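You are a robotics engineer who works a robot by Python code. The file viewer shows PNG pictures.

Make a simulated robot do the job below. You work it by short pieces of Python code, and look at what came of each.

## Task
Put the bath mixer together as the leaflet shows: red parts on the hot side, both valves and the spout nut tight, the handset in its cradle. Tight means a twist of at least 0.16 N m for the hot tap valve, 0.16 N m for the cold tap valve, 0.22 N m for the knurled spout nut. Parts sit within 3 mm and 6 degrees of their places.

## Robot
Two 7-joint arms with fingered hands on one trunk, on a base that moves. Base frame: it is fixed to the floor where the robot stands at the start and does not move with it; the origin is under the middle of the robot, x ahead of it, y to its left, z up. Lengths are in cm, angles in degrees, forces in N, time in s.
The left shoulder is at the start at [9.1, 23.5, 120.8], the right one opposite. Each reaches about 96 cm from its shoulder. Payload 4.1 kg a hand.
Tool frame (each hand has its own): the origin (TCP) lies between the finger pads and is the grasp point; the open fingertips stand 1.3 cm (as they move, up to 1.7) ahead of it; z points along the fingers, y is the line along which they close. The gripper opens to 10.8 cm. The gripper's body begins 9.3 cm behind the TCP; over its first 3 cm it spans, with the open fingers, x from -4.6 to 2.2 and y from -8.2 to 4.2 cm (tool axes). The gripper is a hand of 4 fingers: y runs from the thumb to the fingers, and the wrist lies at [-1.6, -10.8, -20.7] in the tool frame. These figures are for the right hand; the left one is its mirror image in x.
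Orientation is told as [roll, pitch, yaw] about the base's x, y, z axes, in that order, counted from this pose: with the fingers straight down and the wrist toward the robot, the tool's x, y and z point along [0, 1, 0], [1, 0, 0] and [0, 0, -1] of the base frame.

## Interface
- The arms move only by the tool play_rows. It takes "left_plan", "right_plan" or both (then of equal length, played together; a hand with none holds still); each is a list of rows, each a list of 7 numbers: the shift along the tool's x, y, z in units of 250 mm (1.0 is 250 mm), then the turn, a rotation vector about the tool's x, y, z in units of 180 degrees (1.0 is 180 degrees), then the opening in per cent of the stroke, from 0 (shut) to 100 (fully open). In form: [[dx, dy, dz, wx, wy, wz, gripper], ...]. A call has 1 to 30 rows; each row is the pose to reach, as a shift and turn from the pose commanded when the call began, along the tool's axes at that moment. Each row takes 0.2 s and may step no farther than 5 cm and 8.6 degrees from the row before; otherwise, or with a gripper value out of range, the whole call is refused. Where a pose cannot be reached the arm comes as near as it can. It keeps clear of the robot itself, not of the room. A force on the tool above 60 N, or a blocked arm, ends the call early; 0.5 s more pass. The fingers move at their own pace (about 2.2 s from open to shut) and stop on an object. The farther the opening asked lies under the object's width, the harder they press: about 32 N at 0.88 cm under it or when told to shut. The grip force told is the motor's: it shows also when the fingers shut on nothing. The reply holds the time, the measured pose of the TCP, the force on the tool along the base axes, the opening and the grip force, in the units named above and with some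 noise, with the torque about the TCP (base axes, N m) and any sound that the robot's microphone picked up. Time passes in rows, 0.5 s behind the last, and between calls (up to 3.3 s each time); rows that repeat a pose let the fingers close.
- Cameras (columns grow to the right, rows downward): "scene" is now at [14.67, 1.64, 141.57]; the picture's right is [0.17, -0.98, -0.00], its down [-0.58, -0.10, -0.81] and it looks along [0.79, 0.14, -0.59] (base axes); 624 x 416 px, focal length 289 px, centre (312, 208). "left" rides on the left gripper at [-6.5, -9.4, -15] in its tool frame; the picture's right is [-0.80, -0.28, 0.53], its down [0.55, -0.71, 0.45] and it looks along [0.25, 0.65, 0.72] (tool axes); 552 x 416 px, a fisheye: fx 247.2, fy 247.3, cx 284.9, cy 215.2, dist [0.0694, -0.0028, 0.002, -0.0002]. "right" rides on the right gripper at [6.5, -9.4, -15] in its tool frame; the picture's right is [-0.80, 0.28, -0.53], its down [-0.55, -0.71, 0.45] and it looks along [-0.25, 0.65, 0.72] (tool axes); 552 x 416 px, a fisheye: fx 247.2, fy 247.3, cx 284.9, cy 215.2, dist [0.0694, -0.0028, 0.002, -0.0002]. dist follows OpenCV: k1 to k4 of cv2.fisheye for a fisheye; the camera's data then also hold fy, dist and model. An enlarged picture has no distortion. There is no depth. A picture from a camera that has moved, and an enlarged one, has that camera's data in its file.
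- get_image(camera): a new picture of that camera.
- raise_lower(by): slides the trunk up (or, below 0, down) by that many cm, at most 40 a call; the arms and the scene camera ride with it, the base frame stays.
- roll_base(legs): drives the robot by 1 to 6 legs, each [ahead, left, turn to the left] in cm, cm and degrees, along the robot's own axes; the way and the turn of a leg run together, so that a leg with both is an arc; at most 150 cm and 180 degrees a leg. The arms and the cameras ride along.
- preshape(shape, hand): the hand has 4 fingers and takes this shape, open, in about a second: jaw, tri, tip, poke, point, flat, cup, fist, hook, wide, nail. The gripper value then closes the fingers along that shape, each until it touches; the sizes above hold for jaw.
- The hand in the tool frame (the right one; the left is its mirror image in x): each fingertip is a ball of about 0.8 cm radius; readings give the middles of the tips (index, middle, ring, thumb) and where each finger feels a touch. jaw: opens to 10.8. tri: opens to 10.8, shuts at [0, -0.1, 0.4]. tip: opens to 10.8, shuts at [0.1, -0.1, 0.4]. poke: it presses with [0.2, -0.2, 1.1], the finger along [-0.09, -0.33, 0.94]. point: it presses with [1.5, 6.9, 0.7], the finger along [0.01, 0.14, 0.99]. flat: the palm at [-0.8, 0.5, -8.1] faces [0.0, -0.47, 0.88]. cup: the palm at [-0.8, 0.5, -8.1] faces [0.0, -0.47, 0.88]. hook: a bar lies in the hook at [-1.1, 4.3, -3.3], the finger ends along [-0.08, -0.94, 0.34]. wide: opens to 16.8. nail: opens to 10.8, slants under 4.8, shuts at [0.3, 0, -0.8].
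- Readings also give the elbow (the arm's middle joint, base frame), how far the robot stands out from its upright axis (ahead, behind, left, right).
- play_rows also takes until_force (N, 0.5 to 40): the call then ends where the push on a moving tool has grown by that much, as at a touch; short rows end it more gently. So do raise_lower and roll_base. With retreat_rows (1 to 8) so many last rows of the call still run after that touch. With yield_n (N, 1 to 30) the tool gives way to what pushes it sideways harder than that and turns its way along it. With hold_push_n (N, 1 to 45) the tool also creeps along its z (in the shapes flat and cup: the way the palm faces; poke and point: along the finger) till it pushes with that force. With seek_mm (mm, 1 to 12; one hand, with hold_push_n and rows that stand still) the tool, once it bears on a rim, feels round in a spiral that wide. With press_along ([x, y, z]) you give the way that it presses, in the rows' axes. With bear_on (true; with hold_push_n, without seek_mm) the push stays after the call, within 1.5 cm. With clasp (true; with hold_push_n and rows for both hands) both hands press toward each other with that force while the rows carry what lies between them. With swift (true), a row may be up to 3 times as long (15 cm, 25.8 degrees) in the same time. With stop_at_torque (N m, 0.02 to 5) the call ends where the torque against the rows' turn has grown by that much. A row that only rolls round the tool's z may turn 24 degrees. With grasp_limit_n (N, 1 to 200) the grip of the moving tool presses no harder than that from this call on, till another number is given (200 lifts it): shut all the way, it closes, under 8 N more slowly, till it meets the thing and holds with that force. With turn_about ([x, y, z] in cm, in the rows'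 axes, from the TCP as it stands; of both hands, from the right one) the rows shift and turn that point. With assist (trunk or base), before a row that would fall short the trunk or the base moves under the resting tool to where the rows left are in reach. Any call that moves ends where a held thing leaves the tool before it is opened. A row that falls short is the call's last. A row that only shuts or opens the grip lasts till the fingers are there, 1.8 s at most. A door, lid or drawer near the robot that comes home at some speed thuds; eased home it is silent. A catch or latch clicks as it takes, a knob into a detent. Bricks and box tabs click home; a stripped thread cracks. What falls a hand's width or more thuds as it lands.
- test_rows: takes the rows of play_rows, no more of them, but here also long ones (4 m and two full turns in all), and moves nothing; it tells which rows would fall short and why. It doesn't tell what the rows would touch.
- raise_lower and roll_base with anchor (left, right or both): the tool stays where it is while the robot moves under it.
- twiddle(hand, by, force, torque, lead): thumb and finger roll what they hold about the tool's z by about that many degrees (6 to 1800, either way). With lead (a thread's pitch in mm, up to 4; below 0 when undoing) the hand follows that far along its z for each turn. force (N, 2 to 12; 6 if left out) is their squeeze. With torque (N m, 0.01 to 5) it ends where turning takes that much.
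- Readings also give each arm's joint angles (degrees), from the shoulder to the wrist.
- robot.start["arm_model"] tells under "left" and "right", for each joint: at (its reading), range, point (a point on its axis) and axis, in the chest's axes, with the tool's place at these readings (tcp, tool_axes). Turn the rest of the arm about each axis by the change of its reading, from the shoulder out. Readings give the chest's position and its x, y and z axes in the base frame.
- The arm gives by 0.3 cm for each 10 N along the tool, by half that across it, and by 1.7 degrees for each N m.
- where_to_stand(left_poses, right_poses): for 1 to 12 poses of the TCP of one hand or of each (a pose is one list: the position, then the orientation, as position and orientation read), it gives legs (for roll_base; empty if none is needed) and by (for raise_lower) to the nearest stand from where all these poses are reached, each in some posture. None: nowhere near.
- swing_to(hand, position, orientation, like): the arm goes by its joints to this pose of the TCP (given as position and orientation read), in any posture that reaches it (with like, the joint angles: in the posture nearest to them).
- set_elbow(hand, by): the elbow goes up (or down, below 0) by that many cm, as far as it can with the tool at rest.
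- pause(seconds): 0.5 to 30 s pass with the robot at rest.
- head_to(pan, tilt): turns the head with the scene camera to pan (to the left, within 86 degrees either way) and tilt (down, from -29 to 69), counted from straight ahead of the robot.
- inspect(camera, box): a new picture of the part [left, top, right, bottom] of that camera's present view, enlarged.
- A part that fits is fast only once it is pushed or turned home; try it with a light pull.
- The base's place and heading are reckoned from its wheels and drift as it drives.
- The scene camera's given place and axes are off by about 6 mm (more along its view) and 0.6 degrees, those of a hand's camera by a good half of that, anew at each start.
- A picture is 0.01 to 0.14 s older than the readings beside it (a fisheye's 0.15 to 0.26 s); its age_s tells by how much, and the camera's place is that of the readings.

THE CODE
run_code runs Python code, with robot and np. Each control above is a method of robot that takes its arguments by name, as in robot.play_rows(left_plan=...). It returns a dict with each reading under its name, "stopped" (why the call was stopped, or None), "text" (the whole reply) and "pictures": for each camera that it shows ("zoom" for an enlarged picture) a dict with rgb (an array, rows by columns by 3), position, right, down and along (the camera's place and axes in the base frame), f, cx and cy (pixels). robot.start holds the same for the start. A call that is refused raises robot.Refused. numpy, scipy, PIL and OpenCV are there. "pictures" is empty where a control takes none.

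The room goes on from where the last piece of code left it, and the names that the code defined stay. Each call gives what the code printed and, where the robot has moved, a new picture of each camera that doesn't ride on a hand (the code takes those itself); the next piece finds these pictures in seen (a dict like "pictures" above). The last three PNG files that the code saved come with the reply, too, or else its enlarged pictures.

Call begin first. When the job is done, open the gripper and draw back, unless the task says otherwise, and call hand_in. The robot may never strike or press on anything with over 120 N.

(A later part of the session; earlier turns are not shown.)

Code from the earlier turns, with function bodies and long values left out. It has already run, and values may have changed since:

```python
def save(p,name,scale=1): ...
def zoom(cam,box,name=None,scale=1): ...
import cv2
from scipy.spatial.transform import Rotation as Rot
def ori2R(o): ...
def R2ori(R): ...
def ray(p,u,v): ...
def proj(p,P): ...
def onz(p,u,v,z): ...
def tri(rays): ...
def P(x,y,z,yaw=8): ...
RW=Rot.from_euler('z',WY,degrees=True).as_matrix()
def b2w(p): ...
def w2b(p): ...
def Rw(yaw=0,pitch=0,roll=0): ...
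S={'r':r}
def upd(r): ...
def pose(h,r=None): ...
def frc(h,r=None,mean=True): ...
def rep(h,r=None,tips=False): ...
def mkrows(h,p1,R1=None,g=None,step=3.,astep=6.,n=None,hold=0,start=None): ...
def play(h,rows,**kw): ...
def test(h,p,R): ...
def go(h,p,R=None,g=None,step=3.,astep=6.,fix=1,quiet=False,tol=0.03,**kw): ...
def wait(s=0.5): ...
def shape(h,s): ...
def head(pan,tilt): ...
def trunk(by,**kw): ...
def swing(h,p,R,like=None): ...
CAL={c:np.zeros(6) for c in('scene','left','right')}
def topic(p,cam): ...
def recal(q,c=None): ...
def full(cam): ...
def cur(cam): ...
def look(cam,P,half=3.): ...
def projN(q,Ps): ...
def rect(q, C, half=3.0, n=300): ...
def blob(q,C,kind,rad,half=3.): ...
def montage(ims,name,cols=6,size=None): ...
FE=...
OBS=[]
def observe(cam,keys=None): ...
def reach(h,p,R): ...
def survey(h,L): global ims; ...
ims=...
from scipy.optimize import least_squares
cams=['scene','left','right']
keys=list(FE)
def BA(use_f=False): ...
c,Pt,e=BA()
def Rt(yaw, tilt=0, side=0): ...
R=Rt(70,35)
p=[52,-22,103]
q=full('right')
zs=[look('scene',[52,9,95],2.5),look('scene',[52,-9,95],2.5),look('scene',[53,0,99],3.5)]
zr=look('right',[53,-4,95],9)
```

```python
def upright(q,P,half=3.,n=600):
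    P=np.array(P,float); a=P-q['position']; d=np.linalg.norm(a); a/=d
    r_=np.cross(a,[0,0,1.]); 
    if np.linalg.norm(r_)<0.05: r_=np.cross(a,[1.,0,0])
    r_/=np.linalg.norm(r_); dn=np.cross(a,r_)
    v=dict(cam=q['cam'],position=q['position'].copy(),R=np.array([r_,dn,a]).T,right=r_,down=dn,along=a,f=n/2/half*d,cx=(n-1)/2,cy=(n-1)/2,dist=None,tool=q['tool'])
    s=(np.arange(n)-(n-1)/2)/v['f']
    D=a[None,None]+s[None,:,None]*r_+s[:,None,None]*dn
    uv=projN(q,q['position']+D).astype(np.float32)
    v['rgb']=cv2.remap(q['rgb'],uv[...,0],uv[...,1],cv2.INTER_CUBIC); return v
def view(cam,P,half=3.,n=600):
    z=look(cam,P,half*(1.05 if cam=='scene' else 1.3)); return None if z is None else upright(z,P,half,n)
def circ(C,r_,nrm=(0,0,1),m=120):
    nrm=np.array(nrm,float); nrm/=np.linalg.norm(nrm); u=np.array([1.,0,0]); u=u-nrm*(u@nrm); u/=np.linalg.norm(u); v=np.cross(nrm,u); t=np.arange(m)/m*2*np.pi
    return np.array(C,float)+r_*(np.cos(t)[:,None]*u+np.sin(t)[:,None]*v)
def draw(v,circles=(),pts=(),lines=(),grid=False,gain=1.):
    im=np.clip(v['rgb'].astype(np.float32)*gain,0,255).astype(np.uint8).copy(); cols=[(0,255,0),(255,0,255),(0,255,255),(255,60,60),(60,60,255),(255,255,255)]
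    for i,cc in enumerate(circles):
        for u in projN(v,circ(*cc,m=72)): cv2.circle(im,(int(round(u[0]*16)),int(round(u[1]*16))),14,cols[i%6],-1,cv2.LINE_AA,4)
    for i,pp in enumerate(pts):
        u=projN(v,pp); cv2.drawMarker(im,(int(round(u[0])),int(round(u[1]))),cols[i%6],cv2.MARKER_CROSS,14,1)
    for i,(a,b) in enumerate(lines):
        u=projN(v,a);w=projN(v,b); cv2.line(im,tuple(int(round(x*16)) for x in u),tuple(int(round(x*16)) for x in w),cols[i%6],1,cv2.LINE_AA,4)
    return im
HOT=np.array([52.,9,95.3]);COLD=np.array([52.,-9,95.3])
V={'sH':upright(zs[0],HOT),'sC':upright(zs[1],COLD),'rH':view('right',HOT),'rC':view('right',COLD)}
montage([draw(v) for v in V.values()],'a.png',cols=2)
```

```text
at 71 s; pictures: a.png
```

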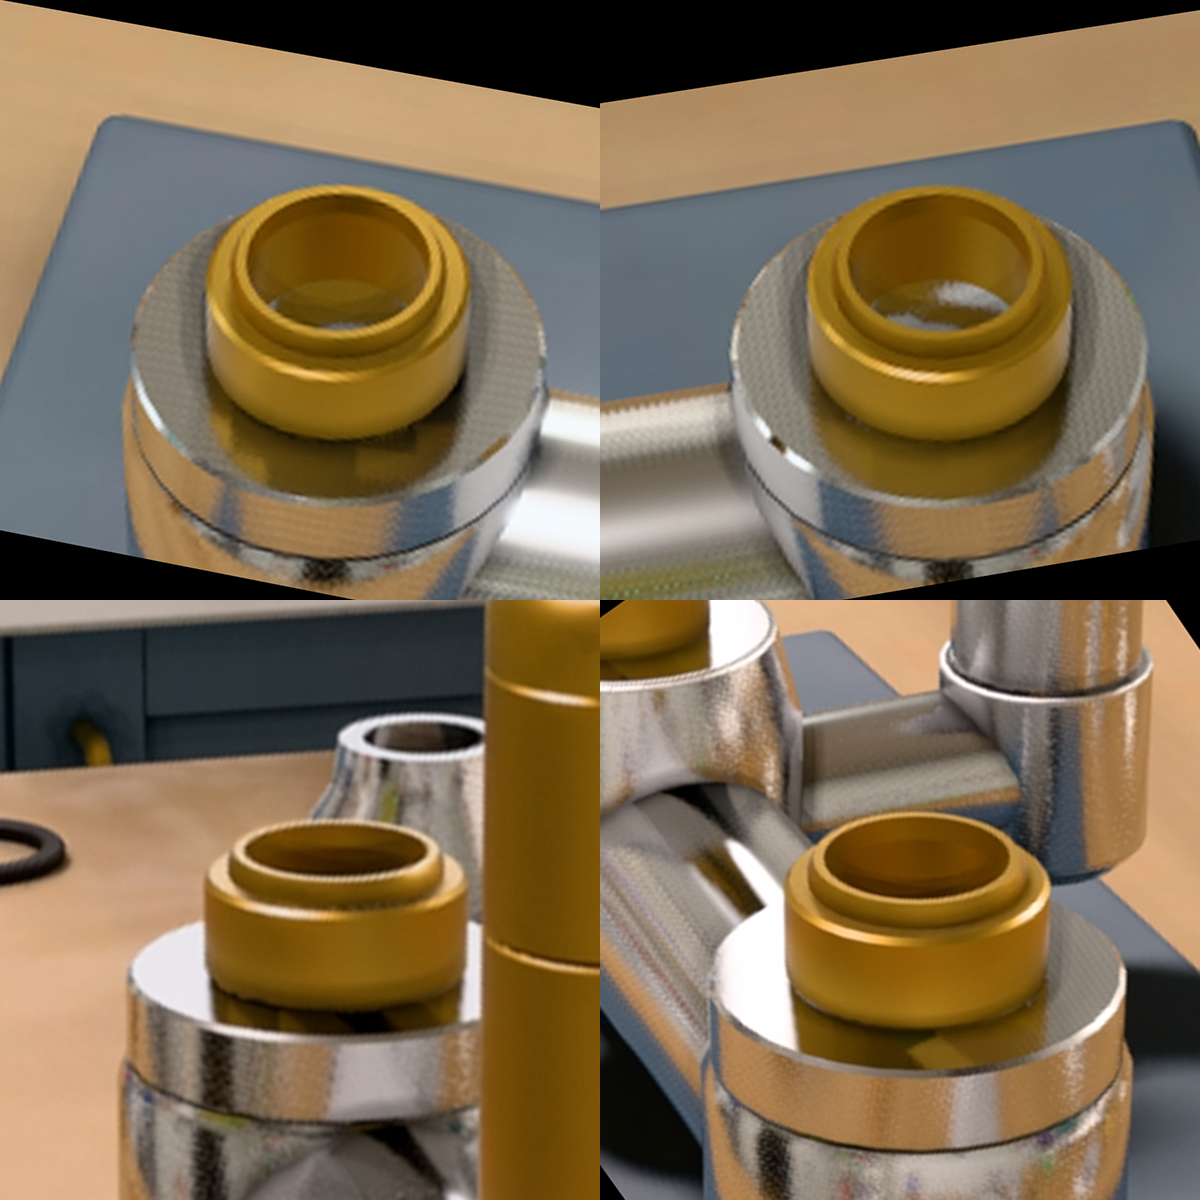

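```python
HOT,e=tri([ray(V['sH'],338,262),ray(V['rH'],337,252)]); print(HOT,e)
COLD,e=tri([ray(V['sC'],340,263),ray(V['rC'],319,259)]); print(COLD,e)
Vp={'sP':view('scene',[52.2,-0.4,100.6],2.5),'rP':view('right',[52.2,-0.4,98],4.5),'rS':view('right',[58.2,-0.4,95],3),'rV':view('right',[43.6,-28,91],4.5)}
montage([draw(v) for v in Vp.values() if v is not None],'a.png',cols=2)
go('right',[55,-30,112],Rw(60),fix=0)
for s in('nail','tip'):
    shape('right',s); print(s,S['r']['right_fingertips'],S['r']['right_grip_width'])
    for g in (50,35,20):
        play('right',[[0,0,0,0,0,0,g]]*2); print(g,S['r']['right_fingertips'],S['r']['right_grip_width'])
    play('right',[[0,0,0,0,0,0,30]]*2)
    V[s]=full('right')['rgb']; V[s+'s']=look('scene',pose('right')[0]+[0,0,2],7)['rgb']
montage([V['nail'],V['tip'],V['nails'],V['tips']],'b.png',cols=2)
```

```text
[52.229  8.647 95.826] [0.08258698085421644, 0.08258698085422458]
[51.979 -9.394 95.877] [0.07227337340447168, 0.07227337340446567]
right t 72.4 p [ 54.93 -29.96 112.21] o [-0.1 -0.2 60.3] F [-0.3  0.1  0.9] M [-0.01  0.   -0.01] w 10.79 gf 0.0 stop None
    | right joints allow a turn about the tool's z of: [200.0, -170.0]
nail [[0.15, 6.08, 0.25], [-1.06, -0.27, -4.53], [-2.72, -0.84, -5.63], [-0.67, -6.14, 0.16]] 10.05
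50 [[-0.07, 3.4, -0.5], [-1.03, -0.4, -4.99], [-2.69, -0.82, -5.95], [-0.27, -3.56, -0.49]] 5.4
35 [[0.08, 2.56, -0.81], [-1.03, -0.4, -4.99], [-2.69, -0.82, -5.95], [-0.15, -2.82, -0.9]] 3.8
20 [[0.25, 1.91, -0.66], [-0.95, -0.36, -5.16], [-2.76, -0.82, -6.06], [-0.02, -1.97, -0.89]] 2.11
tip [[0.07, 5.54, 0.39], [-0.95, -0.36, -5.16], [-2.76, -0.82, -6.06], [-0.69, -6.02, 0.22]] 10.26
50 [[-0.01, 3.46, 0.4], [-0.95, -0.36, -5.16], [-2.66, -0.78, -5.91], [-0.29, -3.48, 0.31]] 5.33
35 [[-0.01, 2.72, 0.35], [-0.95, -0.36, -5.16], [-2.67, -0.77, -6.01], [-0.21, -2.65, 0.34]] 3.85
20 [[0.01, 1.67, 0.46], [-0.95, -0.36, -5.16], [-2.67, -0.77, -6.01], [-0.01, -1.88, 0.29]] 2.04
at 86 s; pictures: scene, a.png, b.png
```

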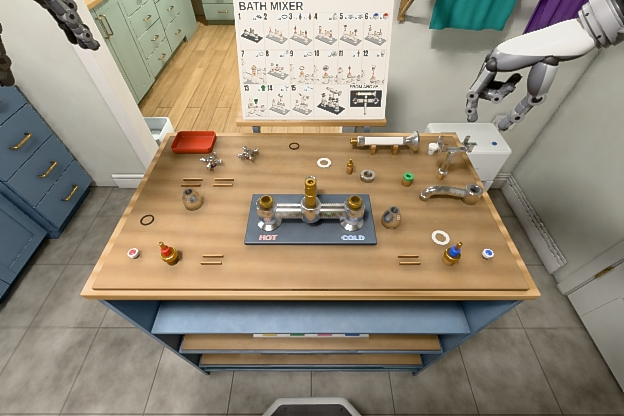

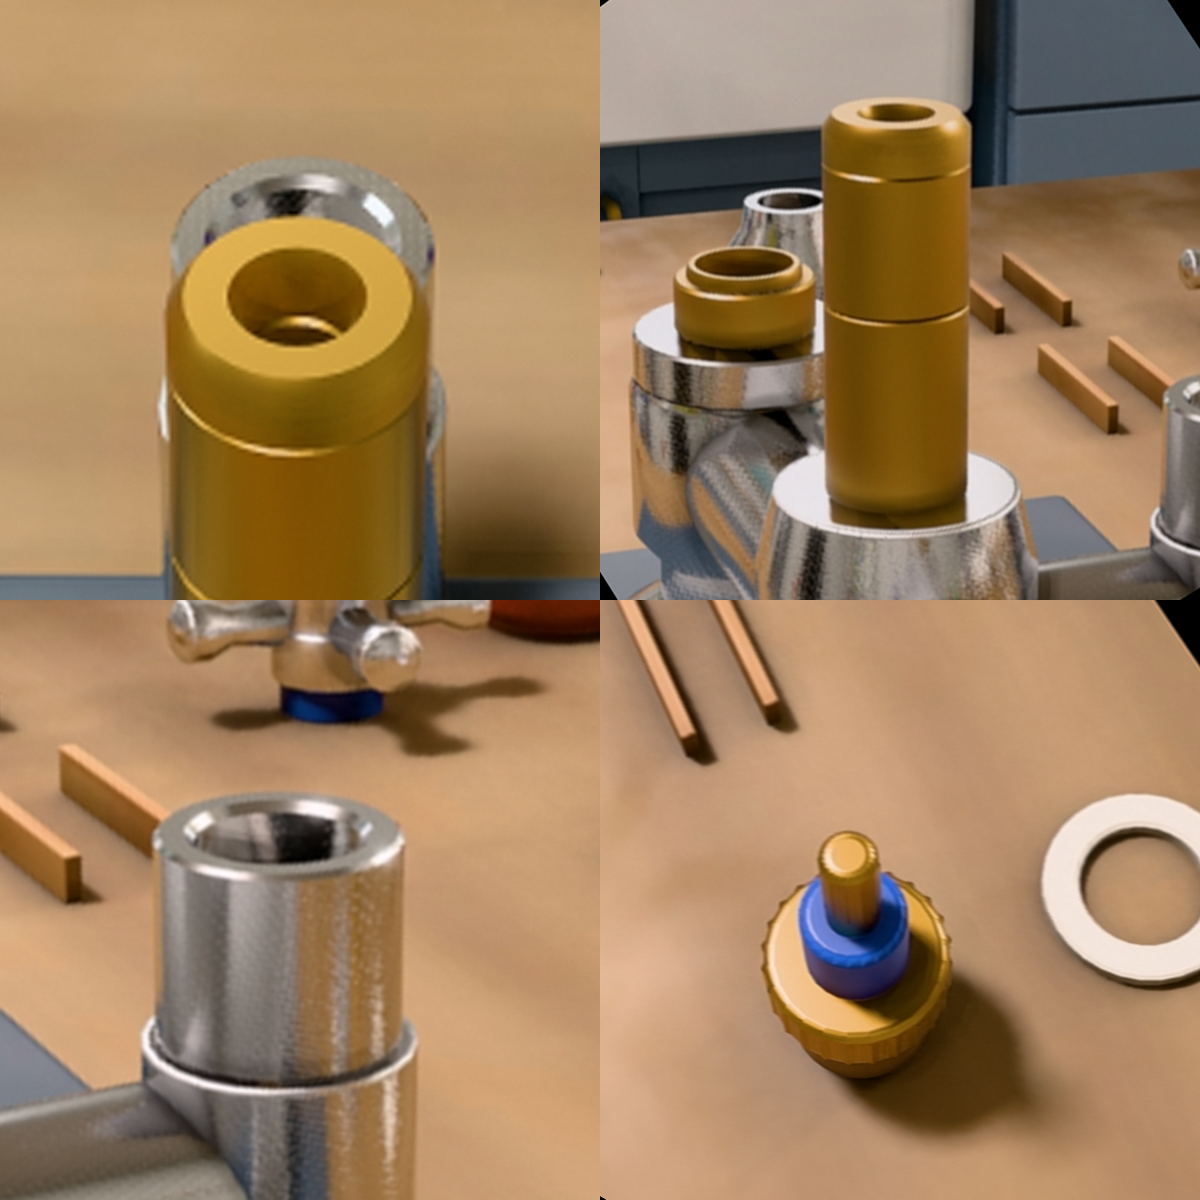

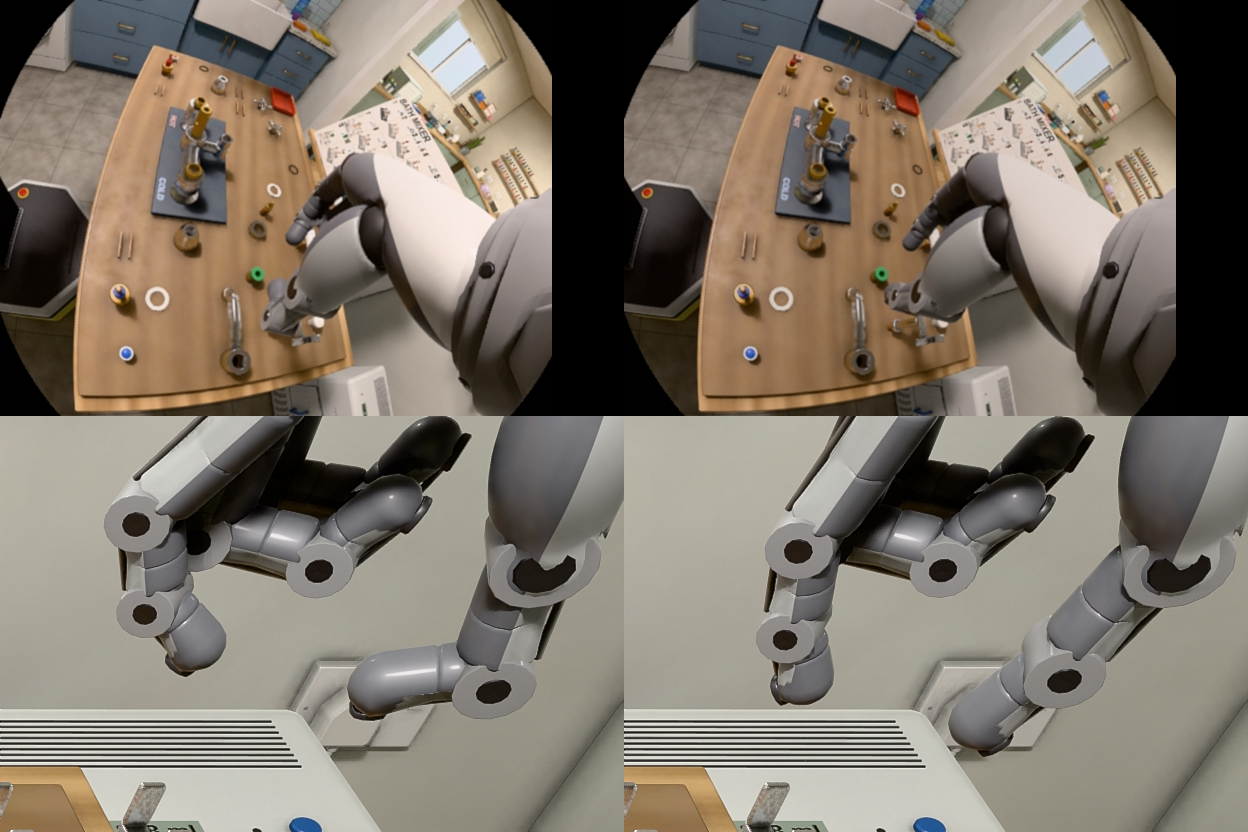

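```python
def tips(h,r=None):
    r=r or S['r']; p,R=pose(h,r); T=np.array(r[h+'_fingertips']); return p+T@R.T
def grip(h,g,n=2,**kw): return play(h,[[0,0,0,0,0,0,float(g)]]*n,**kw)
TZ=87.1
go('right',[55,-32,118],Rw(50),fix=0,quiet=True)
shape('left','nail'); grip('left',38); 
C=FE['oL'][2]; R=Rw(-70)
if reach('left',[C[0],C[1],TZ+3],R):
    go('left',[C[0],C[1],TZ+14],R,fix=0,quiet=True); go('left',[C[0],C[1],TZ+2.5],R,step=2)
rep('left',tips=True)
head(25,52); wait(.5)
T=tips('left'); print(T)
vs=[view('scene',[C[0],C[1],TZ+2],4.5),view('left',[C[0],C[1],TZ+1],4.5)]
montage([draw(v,circles=[(C,1.54)],pts=[T[0],T[3]]) for v in vs],'a.png')
```

```text
left t 94.6 p [53.84 36.88 89.54] o [  0.2  -0.2 -70.4] F [-0.4  0.4 -0.1] M [ 0.02  0.01 -0.04] w 4.16 gf 0.1 stop None
    | left joints allow a turn about the tool's z of: [160.0, -170.0]
left t 94.6 p [53.84 36.88 89.54] o [  0.2  -0.2 -70.4] F [-0.4  0.4 -0.1] M [ 0.02  0.01 -0.04] w 4.16 gf 0.1 stop None
    | left joints allow a turn about the tool's z of: [160.0, -170.0]
    tips [[-0.09, 2.81, -0.79], [0.82, -0.4, -5.03], [2.7, -0.6, -5.91], [0.08, -2.96, -0.9]] q [42.4, 86.6, -52.1, 114.2, 111.8, -48.3, -44.2]
[[54.691 34.199 90.349]
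 [54.453 37.537 94.581]
 [56.153 38.358 95.467]
 [52.915 39.692 90.44 ]]
at 96 s; pictures: scene, a.png
```

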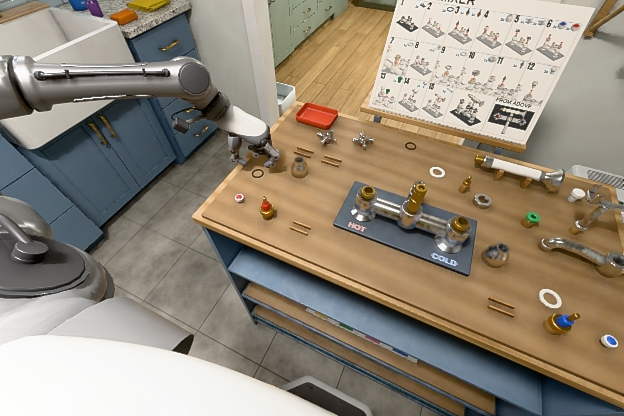

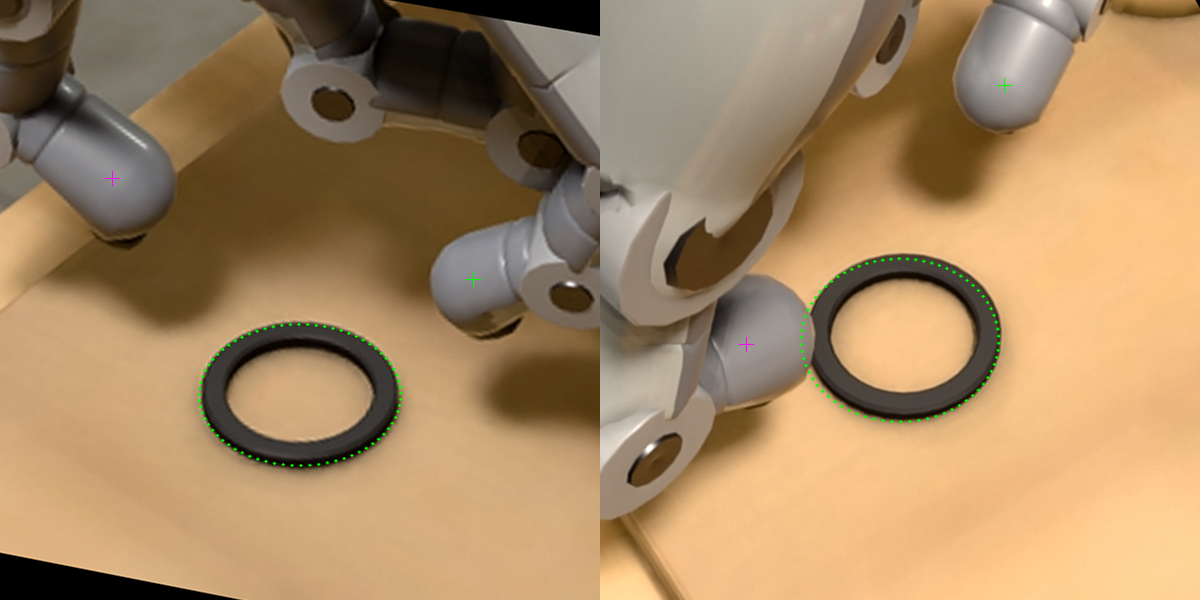

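```python
_rep=rep
def rep(h,r=None,tips=False):
    r=r or S['r']; p,R=pose(h,r)
    print(h,'t',r['time_s'],'p',p.round(2),'o',R2ori(R).round(1),'F',frc(h,r).round(1),'M',(RW.T@np.array(r[h+'_moment'])).round(2),'w',r[h+'_grip_width'],'gf',r[h+'_grip_force'],'stop',r.get('stopped'))
    std=('position','orientation','force','mean force','moment','grip_width','grip_force','shape','fingertips','joint angles','elbow')
    for ln in r['text'].split('\n'):
        k=ln.split(':')[0]
        if any(k==hh+'_'+s for hh in('left','right') for s in std) or 'joints allow' in k or k in('time_s','trunk travel left (down, up)','robot x, y, heading','stands out','chest position','chest axes','head pan, tilt'): continue
        print('    |',ln)
    if tips: print('    tips',r[h+'_fingertips'],'q',r[h+'_joint angles'])
R=Rw(-70); tgt=np.array([C[0],C[1],TZ+0.6])-R@np.array([-0.03,-0.08,0])+[0.03,-0.02,0]
print(tgt)
go('left',tgt,R,step=1,fix=0)
for i in range(3):
    play('left',mkrows('left',tgt,R,n=1,hold=2)); rep('left')
r=play('left',[[0,0,0,0,0,0,38.]]*6,hold_push_n=3); rep('left',tips=True)
T=tips('left'); print(T)
vs=[view('scene',[C[0],C[1],TZ+.5],3.5),view('left',[C[0],C[1],TZ+.5],3.5)]
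montage([draw(v,circles=[(C,1.54)],pts=[T[0],T[3]]) for v in vs],'a.png')
```

```text
[53.843 36.655 87.7  ]
left t 97.2 p [53.72 36.66 87.69] o [  0.    0.2 -69.9] F [ 0.1 -0.8 -0.7] M [-0.05 -0.03  0.  ] w 4.16 gf 0.0 stop None
left t 97.8 p [53.75 36.57 87.73] o [  0.   -0.3 -69.9] F [-0.3  0.3 -0.1] M [-0.01  0.01  0.01] w 4.16 gf 0.1 stop None
left t 98.5 p [53.94 36.64 87.69] o [ -0.1   0.1 -70.3] F [0.2 0.1 0. ] M [0.01 0.05 0.01] w 4.16 gf 0.0 stop None
left t 99.2 p [53.79 36.7  87.7 ] o [ -0.1   0.  -70.1] F [-0.2 -0.3  0.2] M [-0.01  0.01 -0.01] w 4.16 gf 0.0 stop None
left t 100.7 p [53.72 36.68 87.26] o [ -0.1   0.  -70.1] F [-0.1 -0.   1. ] M [ 0.    0.   -0.01] w 4.18 gf 0.2 stop None
    | left_touch: [[-0.31, 2.56, 0.13], -, -, [-0.47, -2.6, 0.03]]
    tips [[-0.09, 2.81, -0.79], [0.82, -0.4, -5.03], [2.7, -0.6, -5.91], [0.08, -2.96, -0.9]] q [41.0, 84.7, -53.1, 113.3, 109.6, -47.1, -44.2]
[[54.597 34.008 88.05 ]
 [54.367 37.338 92.289]
 [56.068 38.167 93.165]
 [52.793 39.491 88.16 ]]
at 101 s; pictures: scene, a.png
```

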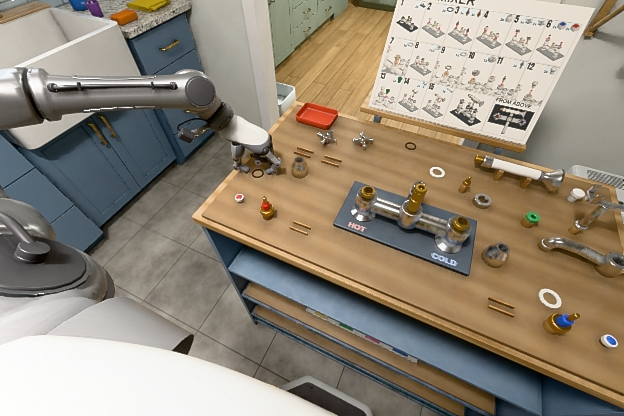

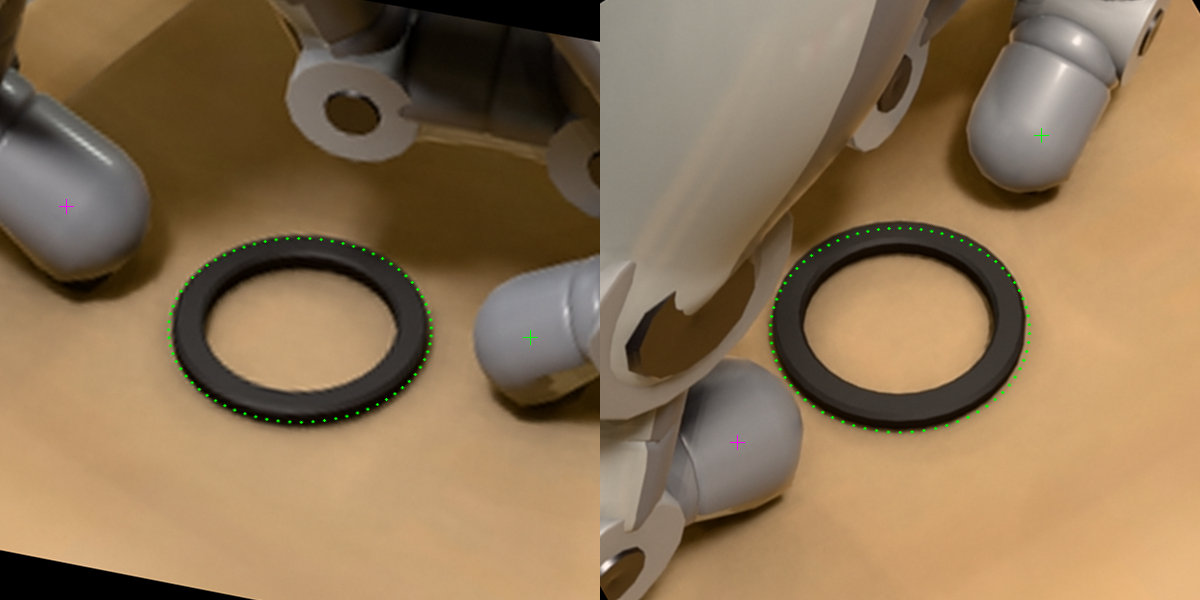

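```python
r=play('left',[[0,0,0,0,0,0,0.]]*10,hold_push_n=3,grasp_limit_n=5); rep('left',tips=True)
T=tips('left')
vs=[view('scene',[C[0],C[1],TZ+.5],3.5),view('left',[C[0],C[1],TZ+.5],3.5)]
ims=[draw(v,circles=[(C,1.5)],pts=[T[0],T[3]]) for v in vs]
r=play('left',[[0,0,-0.8*i/25,0,0,0,0.] for i in range(1,5)]); rep('left',tips=True)
p,R=pose('left'); 
vs=[view('scene',p,3.5),view('left',p,3.5)]
montage(ims+[draw(v,pts=[p]) for v in vs],'a.png',cols=2)
```

```text
left t 103.0 p [53.75 36.7  87.31] o [ -0.1   0.  -70.1] F [ 0.2 -0.   2.9] M [-0.08  0.01  0.02] w 2.19 gf 5.1 stop None
    | left_touch: [[-0.24, 1.62, -0.03], -, -, [0.0, -1.44, -0.16]]
    tips [[-0.17, 1.89, -0.76], [0.92, -0.39, -6.03], [2.69, -0.59, -6.68], [0.01, -1.88, -0.92]] q [41.0, 84.8, -53.0, 113.3, 109.7, -47.2, -44.2]
left t 104.2 p [53.87 36.5  90.58] o [ -0.1   0.  -69.6] F [ 0.3 -0.6 -0.4] M [-0.02  0.01  0.02] w 2.14 gf 2.8 stop None
    | left_touch: [[-0.3, 1.51, -0.04], -, -, [-0.04, -1.29, -0.07]]
    tips [[-0.21, 1.88, -0.62], [0.92, -0.4, -5.8], [2.7, -0.59, -6.64], [-0.09, -1.9, -0.87]] q [42.6, 86.9, -51.1, 114.9, 111.3, -49.1, -42.0]
at 104 s; pictures: scene, a.png
```

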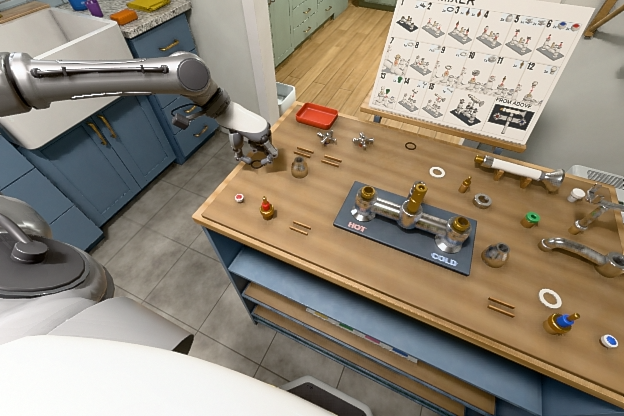

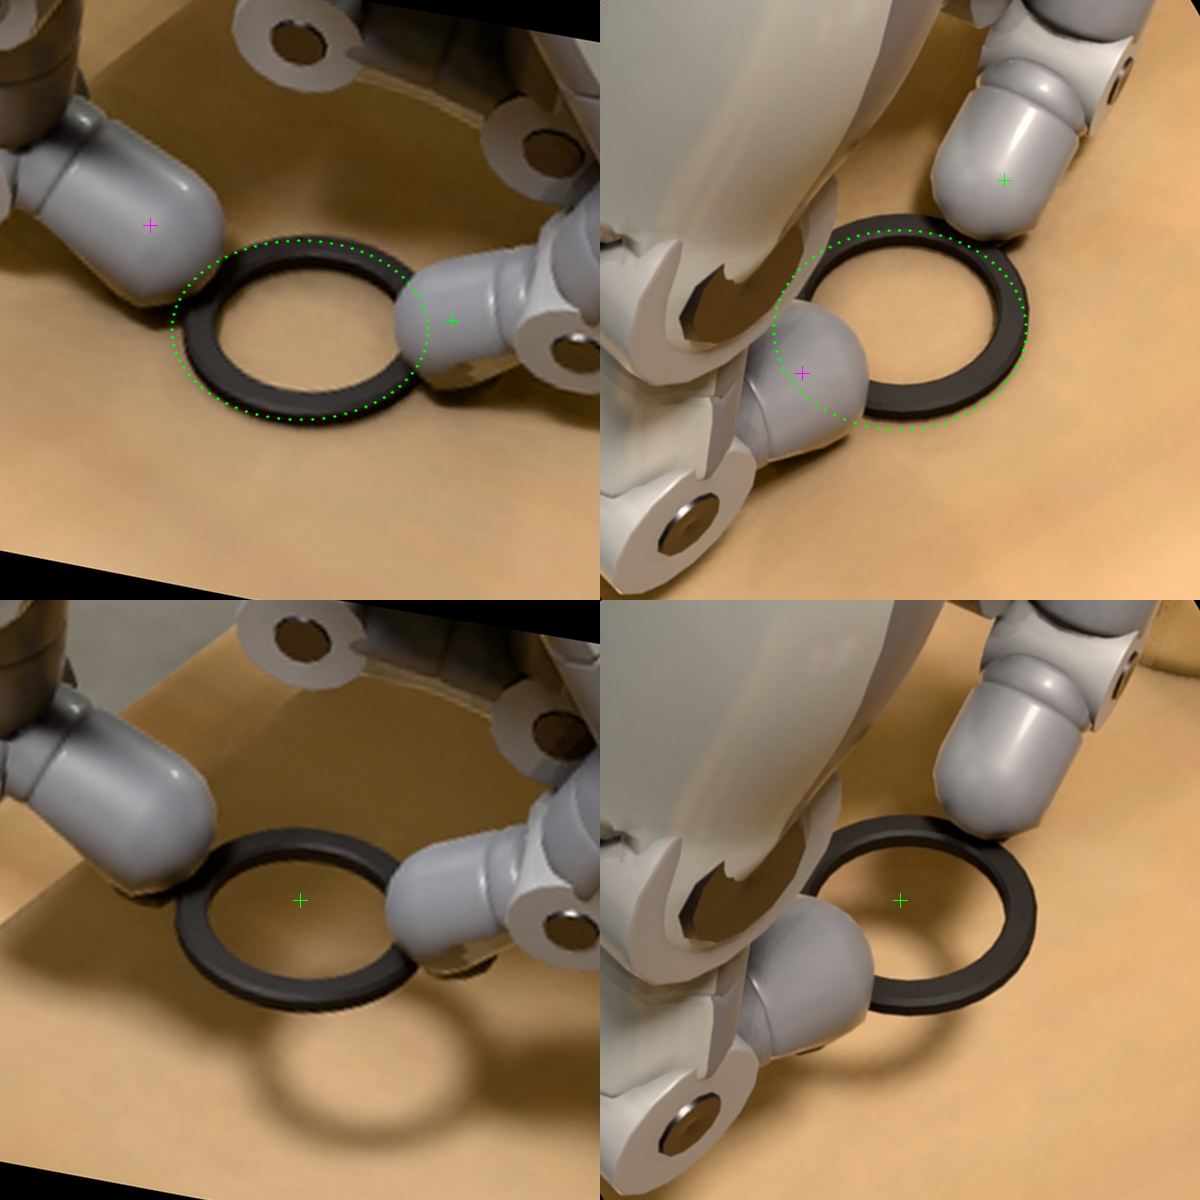

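```python
OBSP={'right':([52,-23,101],Rt(50,35)),'left':([52,23,101],Rt(-50,35))}
grip('right',10)
if reach('right',*OBSP['right']): go('right',*OBSP['right'],fix=0)
R=Rw(-70); p,_=pose('left')
go('left',[p[0],p[1],101],R,step=1.5,fix=0,quiet=True)
go('left',[HOT[0],HOT[1],101],R,step=2,fix=0,quiet=True)
go('left',[HOT[0]+0.15,HOT[1]+0.1,97.3],R,step=1,fix=0)
head(10,50); wait(.5); rep('left',tips=True)
Pm=HOT+[0,0,0.6]
vs=[view(c_,Pm,3.) for c_ in('scene','left','right')]
montage([draw(v,circles=[(HOT,1.07)]) for v in vs if v is not None],'a.png',cols=2)
```

```text
right t 107.7 p [ 52.19 -22.97 100.9 ] o [  0.  -35.   50.2] F [ 1.1 -0.4  0. ] M [-0.03 -0.01  0.  ] w 1.16 gf 0.1 stop None
    | left_touch: [[-0.3, 1.62, 0.03], -, -, [-0.06, -1.25, -0.18]]
left t 114.5 p [52.26  8.71 97.31] o [ -0.2  -0.1 -70.1] F [ 0.7 -0.1 -0.3] M [-0.02  0.    0.  ] w 2.14 gf 3.2 stop None
    | left_touch: [[-0.3, 1.66, 0.08], -, -, [-0.04, -1.31, -0.13]]
left t 116.2 p [52.25  8.7  97.33] o [ -0.1  -0.1 -70.1] F [0.2 0.5 0.1] M [-0.01  0.03  0.01] w 2.14 gf 2.7 stop None
    | left_touch: [[-0.3, 1.59, 0.09], -, -, [0.03, -1.26, -0.08]]
    tips [[-0.21, 1.88, -0.62], [0.92, -0.4, -5.8], [2.7, -0.59, -6.64], [-0.09, -1.9, -0.87]] q [61.3, 61.2, -59.1, 132.4, 75.3, -57.4, 13.9]
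at 116 s; pictures: scene, a.png
```

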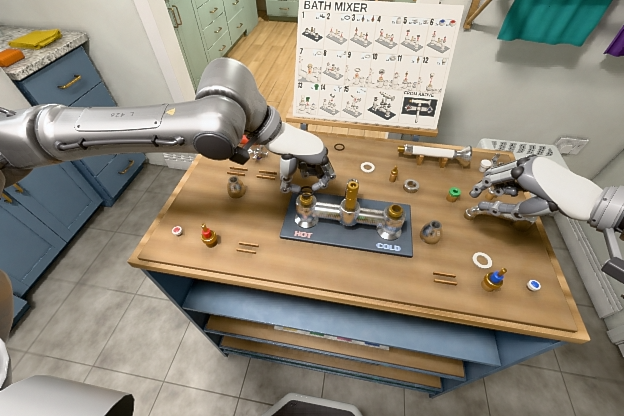

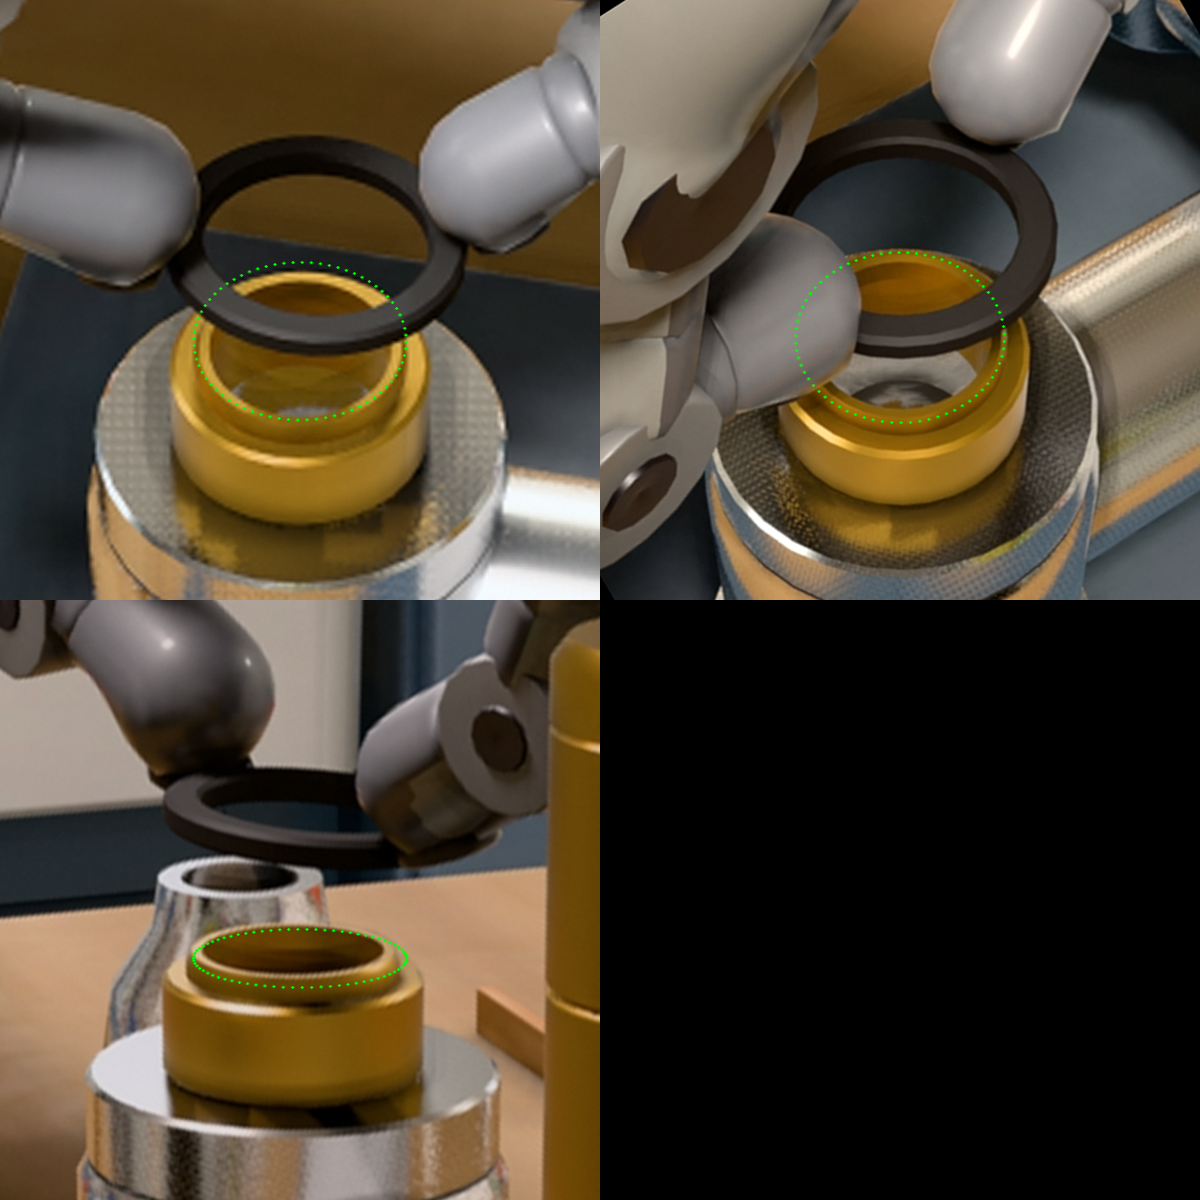

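```python
from scipy.ndimage import map_coordinates
from scipy.optimize import minimize
def axis_of(t): a=np.array([t[0],t[1],1.]); return a/np.linalg.norm(a)
def model_pts(v,C,ax,model):
    C=np.array(C,float); w=v['position']-C; u=w-ax*(w@ax); dist=np.linalg.norm(u); u/=dist; s=np.cross(ax,u)
    Ps=[];Ts=[]
    for mode,r_,z0,z1 in model:
        if mode=='side':
            zz=np.linspace(z0,z1,max(4,int(abs(z1-z0)*14))); rr_=np.linspace(*r_,len(zz)) if isinstance(r_,tuple) else np.full(len(zz),r_)
            for sg in(1,-1):
                c_=rr_.mean()/dist; d=u*c_+sg*s*np.sqrt(1-c_*c_)
                p=C+zz[:,None]*ax+rr_[:,None]*d; t=p[-1]-p[0]; Ps.append(p); Ts.append(np.tile(t/np.linalg.norm(t),(len(zz),1)))
            continue
        m=max(24,int(r_*60)); t=(np.arange(m)+.5)/m*2*np.pi; near=np.cos(t)>0
        if mode=='near': t=t[near]; zz=np.full(len(t),z0)
        elif mode=='far': t=t[~near]; zz=np.full(len(t),z0)
        elif mode=='rim': zz=np.full(len(t),z0)
        elif mode=='out': zz=np.where(near,z0,z1)
        elif mode=='in': zz=np.where(near,z1,z0)
        Ps.append(C+zz[:,None]*ax+r_*(np.cos(t)[:,None]*u+np.sin(t)[:,None]*s)); Ts.append(-np.sin(t)[:,None]*u+np.cos(t)[:,None]*s)
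    Ps=np.vstack(Ps);Ts=np.vstack(Ts); uv=projN(v,Ps); tt=projN(v,Ps+0.01*Ts)-uv; tt/=np.linalg.norm(tt,axis=1)[:,None]
    return uv,np.stack([-tt[:,1],tt[:,0]],1)
def grads(v,sig):
    k=('g',sig)
    if k not in v:
        f=cv2.GaussianBlur(np.sqrt(v['rgb'].astype(np.float32)*255),(0,0),sig)
        v[k]=np.concatenate([cv2.Sobel(f,cv2.CV_32F,1,0)/8,cv2.Sobel(f,cv2.CV_32F,0,1)/8],-1)*(sig+1)
    return v[k]
def escore(v,uv,nn,sig):
    g=grads(v,sig); H,W_=g.shape[:2]
    x=np.clip(uv[:,0],0,W_-1.001);y=np.clip(uv[:,1],0,H-1.001);x0=x.astype(int);y0=y.astype(int);a=(x-x0)[:,None];b=(y-y0)[:,None]
    s=g[y0,x0]*(1-a)*(1-b)+g[y0,x0+1]*a*(1-b)+g[y0+1,x0]*(1-a)*b+g[y0+1,x0+1]*a*b
    gn=np.linalg.norm(s[:,:3]*nn[:,:1]+s[:,3:]*nn[:,1:],axis=1); gt=np.linalg.norm(s[:,:3]*nn[:,1:]-s[:,3:]*nn[:,:1],axis=1)
    return np.mean(np.sqrt(np.maximum(gn-gt,0)+2))
def register(v,C,model,rng=16,ax=np.array([0,0,1.])):
    uv,nn=model_pts(v,C,ax,model); best=max(((escore(v,uv+[a,b],nn,2.),a,b) for a in range(-rng,rng+1,2) for b in range(-rng,rng+1,2)))
    s=minimize(lambda d:-escore(v,uv+d,nn,1.2),best[1:],method='Nelder-Mead',options=dict(initial_simplex=np.array(best[1:])+np.array([[0,0],[1,0],[0,1.]]),xatol=.05))
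    v['cx']+=s.x[0]; v['cy']+=s.x[1]; return s.x.round(1),round(-s.fun,2)
def fitpart(vs,C0,model,tilt0=(0,0),free_tilt=True,rng=0.2,starts=14,fixz=False):
    rs=np.random.RandomState(0); x0=np.r_[C0,tilt0]; sc=np.array([1,1,0 if fixz else 1,.4*free_tilt,.4*free_tilt]); idx=sc>0
    def cost(y,sig):
        x=x0.copy(); x[idx]+=y*sc[idx]
        return -sum(escore(v,*model_pts(v,x[:3],axis_of(x[3:]),model),sig) for v in vs)/len(vs)
    n=idx.sum(); cand=sorted([(cost(y,3.),tuple(y)) for y in np.vstack([np.zeros(n),rs.randn(400,n)*rng*.6])])[:starts//2]; out=[]
    for _,y in cand:
        y=np.array(y)
        for sig,st in((3.,.06),(1.2,.025)):
            s=minimize(cost,y,args=(sig,),method='Nelder-Mead',options=dict(initial_simplex=y+np.vstack([np.zeros(n),np.eye(n)*st]),xatol=.002,fatol=1e-3,maxfev=300)); y=s.x
        out.append((s.fun,tuple(y)))
    f,y=min(out); x=x0.copy(); x[idx]+=np.array(y)*sc[idx]
    return x[:3],axis_of(x[3:]),-f
def drawm(v,items,gain=1.):
    im=draw(v,gain=gain); cols=[(0,255,0),(255,0,255),(0,255,255)]
    for i,(C,ax,model) in enumerate(items):
        for u in model_pts(v,C,np.array(ax,float),model)[0][::2]: cv2.circle(im,(int(round(u[0]*16)),int(round(u[1]*16))),14,cols[i%3],-1,cv2.LINE_AA,4)
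    return im
UP=np.array([0,0,1.])
SEAT=[('rim',0.91,0,0),('side',1.31,-0.35,-1.1),('near',1.29,-1.27,0),('near',2.05,-1.3,0),('side',2.07,-1.35,-2.0),('near',2.08,-2.08,0)]
RING=[('out',1.49,-0.08,0.08),('in',1.14,-0.08,0.08)]
for v in vs: print(register(v,HOT,SEAT))
C0,e=tri([ray(vs[0],316,245),ray(vs[1],312,238),ray(vs[2],315,818-600)]); print(C0,e)
Cp,ax,f=fitpart(vs,C0,RING); print(Cp,Cp-HOT,ax,f)
montage([drawm(v,[(HOT,UP,SEAT),(Cp,ax,RING)]) for v in vs],'a.png',cols=2)
```

```text
(array([0.3, 5.1]), np.float64(4.0))
(array([ 2.5, -2.9]), np.float64(4.37))
(array([-6.8, -7.5]), np.float64(4.83))
[52.351  8.485 97.193] [0.023929142316167357, 0.0560506787888507, 0.05337071995467497]
[52.391  8.522 97.175] [ 0.162 -0.125  1.349] [ 0.077 -0.032  0.996] 4.339746401483972
at 116 s; pictures: a.png
```

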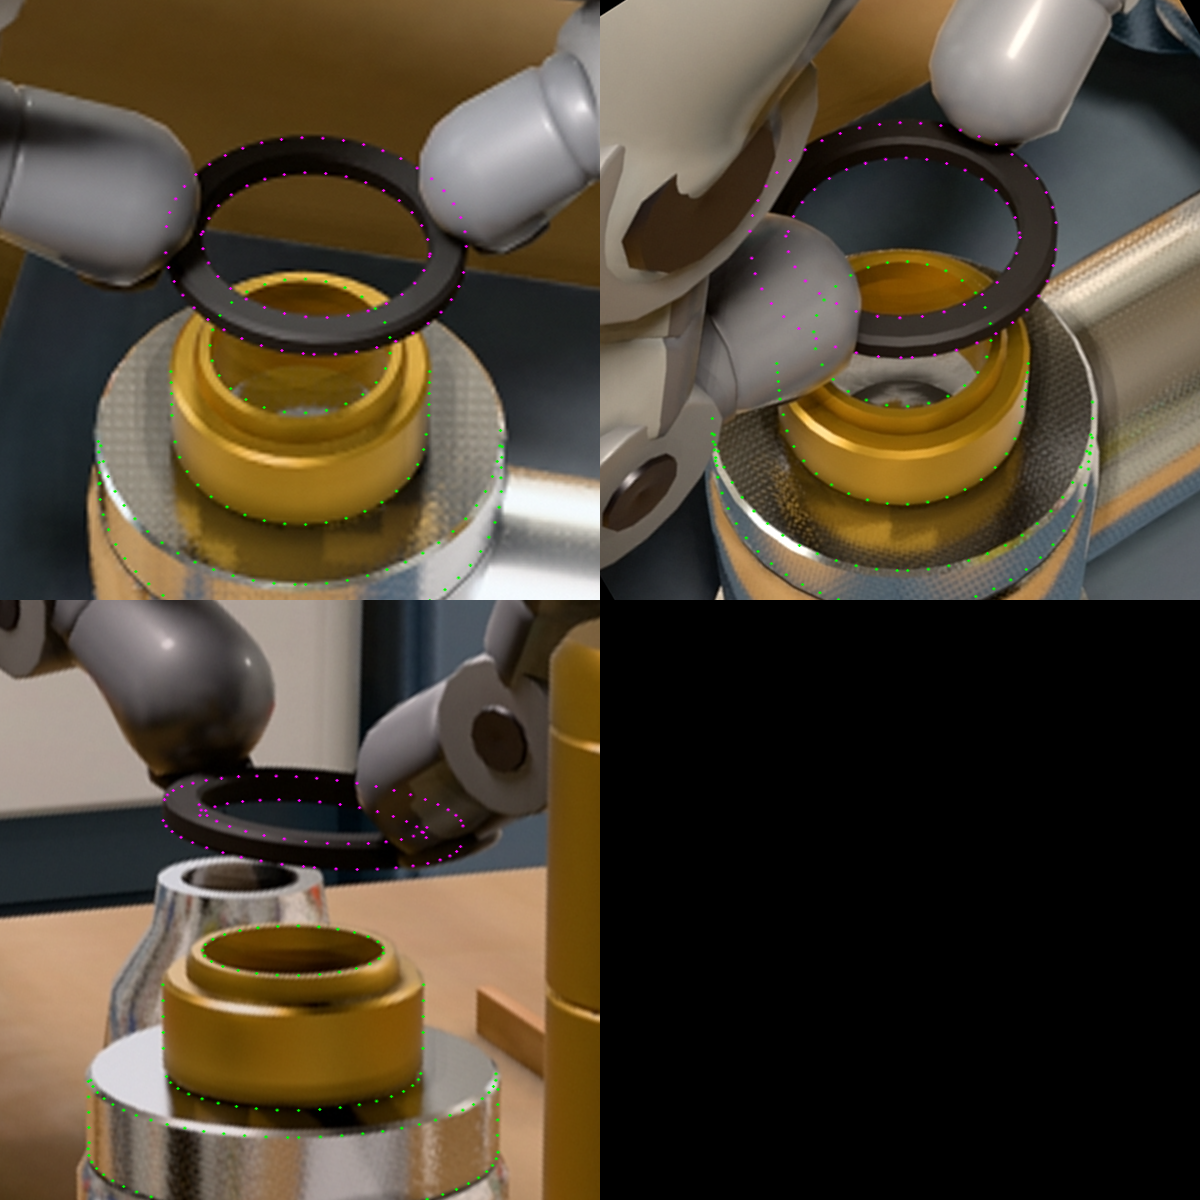

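```python
RING=[('out',1.49,-0.105,0.105),('in',1.14,-0.105,0.105)]
def rot_to(a,b=UP):
    c_=np.cross(a,b); s=np.linalg.norm(c_)
    return np.eye(3) if s<1e-9 else Rot.from_rotvec(c_/s*np.arctan2(s,a@b)).as_matrix()
HELD={}
def sethold(h,Cp,ax):
    p,R=pose(h); HELD[h]=(R.T@(Cp-p),R.T@ax)
def held(h):
    p,R=pose(h); return p+R@HELD[h][0],R@HELD[h][1]
def bring(h,Ct,level=True,step=0.6,dyaw=0,**kw):
    Cp,ax=held(h); p,R=pose(h); dR=rot_to(ax) if level else np.eye(3)
    dR=Rot.from_euler('z',dyaw,degrees=True).as_matrix()@dR
    return go(h,np.array(Ct)+dR@(p-Cp),dR@R,step=step,astep=3,fix=0,**kw)
def measure(h,T,tmodel,pmodel,mid=None,half=3.,cams_=('scene','left','right'),name='a.png',rng=0.15,gain=1.,n=600,**kw):
    global vs
    Cp,ax=held(h); mid=(Cp+T)/2 if mid is None else mid
    vs=[v for v in (view(c_,mid,half,n) for c_ in cams_) if v is not None]
    print('reg',[register(v,T,tmodel) for v in vs])
    C1,a1,f=fitpart(vs,Cp,pmodel,tilt0=ax[:2]/ax[2],rng=rng,**kw)
    print('pred',(Cp-T).round(3),'meas',(C1-T).round(3),'tilt deg',np.degrees(a1[:2]).round(1),'score',round(f,2))
    sethold(h,C1,a1); montage([drawm(v,[(T,UP,tmodel),(C1,a1,pmodel)],gain) for v in vs],name,cols=2 if len(vs)>2 and n>=500 else 3)
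    return C1,a1
Cp,ax,f=fitpart(vs,Cp,RING,tilt0=ax[:2]); print(Cp-HOT,ax); sethold('left',Cp,ax)
bring('left',HOT+[0,0,0.55]); wait(0.5)
_=measure('left',HOT,SEAT,RING)
```

```text
[ 0.157 -0.123  1.374] [ 0.08  -0.039  0.996]
left t 116.9 p [52.05  8.91 96.47] o [  3.2  -3.6 -70.2] F [0.1 0.9 0.2] M [-0.01  0.02 -0.01] w 2.14 gf 3.2 stop None
    | left_touch: [[-0.25, 1.62, 0.11], -, -, [-0.02, -1.33, -0.22]]
reg [(array([-0.2,  5.4]), np.float64(4.08)), (array([-5.8, -3.2]), np.float64(3.99)), (array([-9.4, -9.7]), np.float64(4.61))]
pred [-0.009  0.042  0.531] meas [0.059 0.078 0.471] tilt deg [0.5 0.2] score 4.7
at 117 s; pictures: scene, a.png
```

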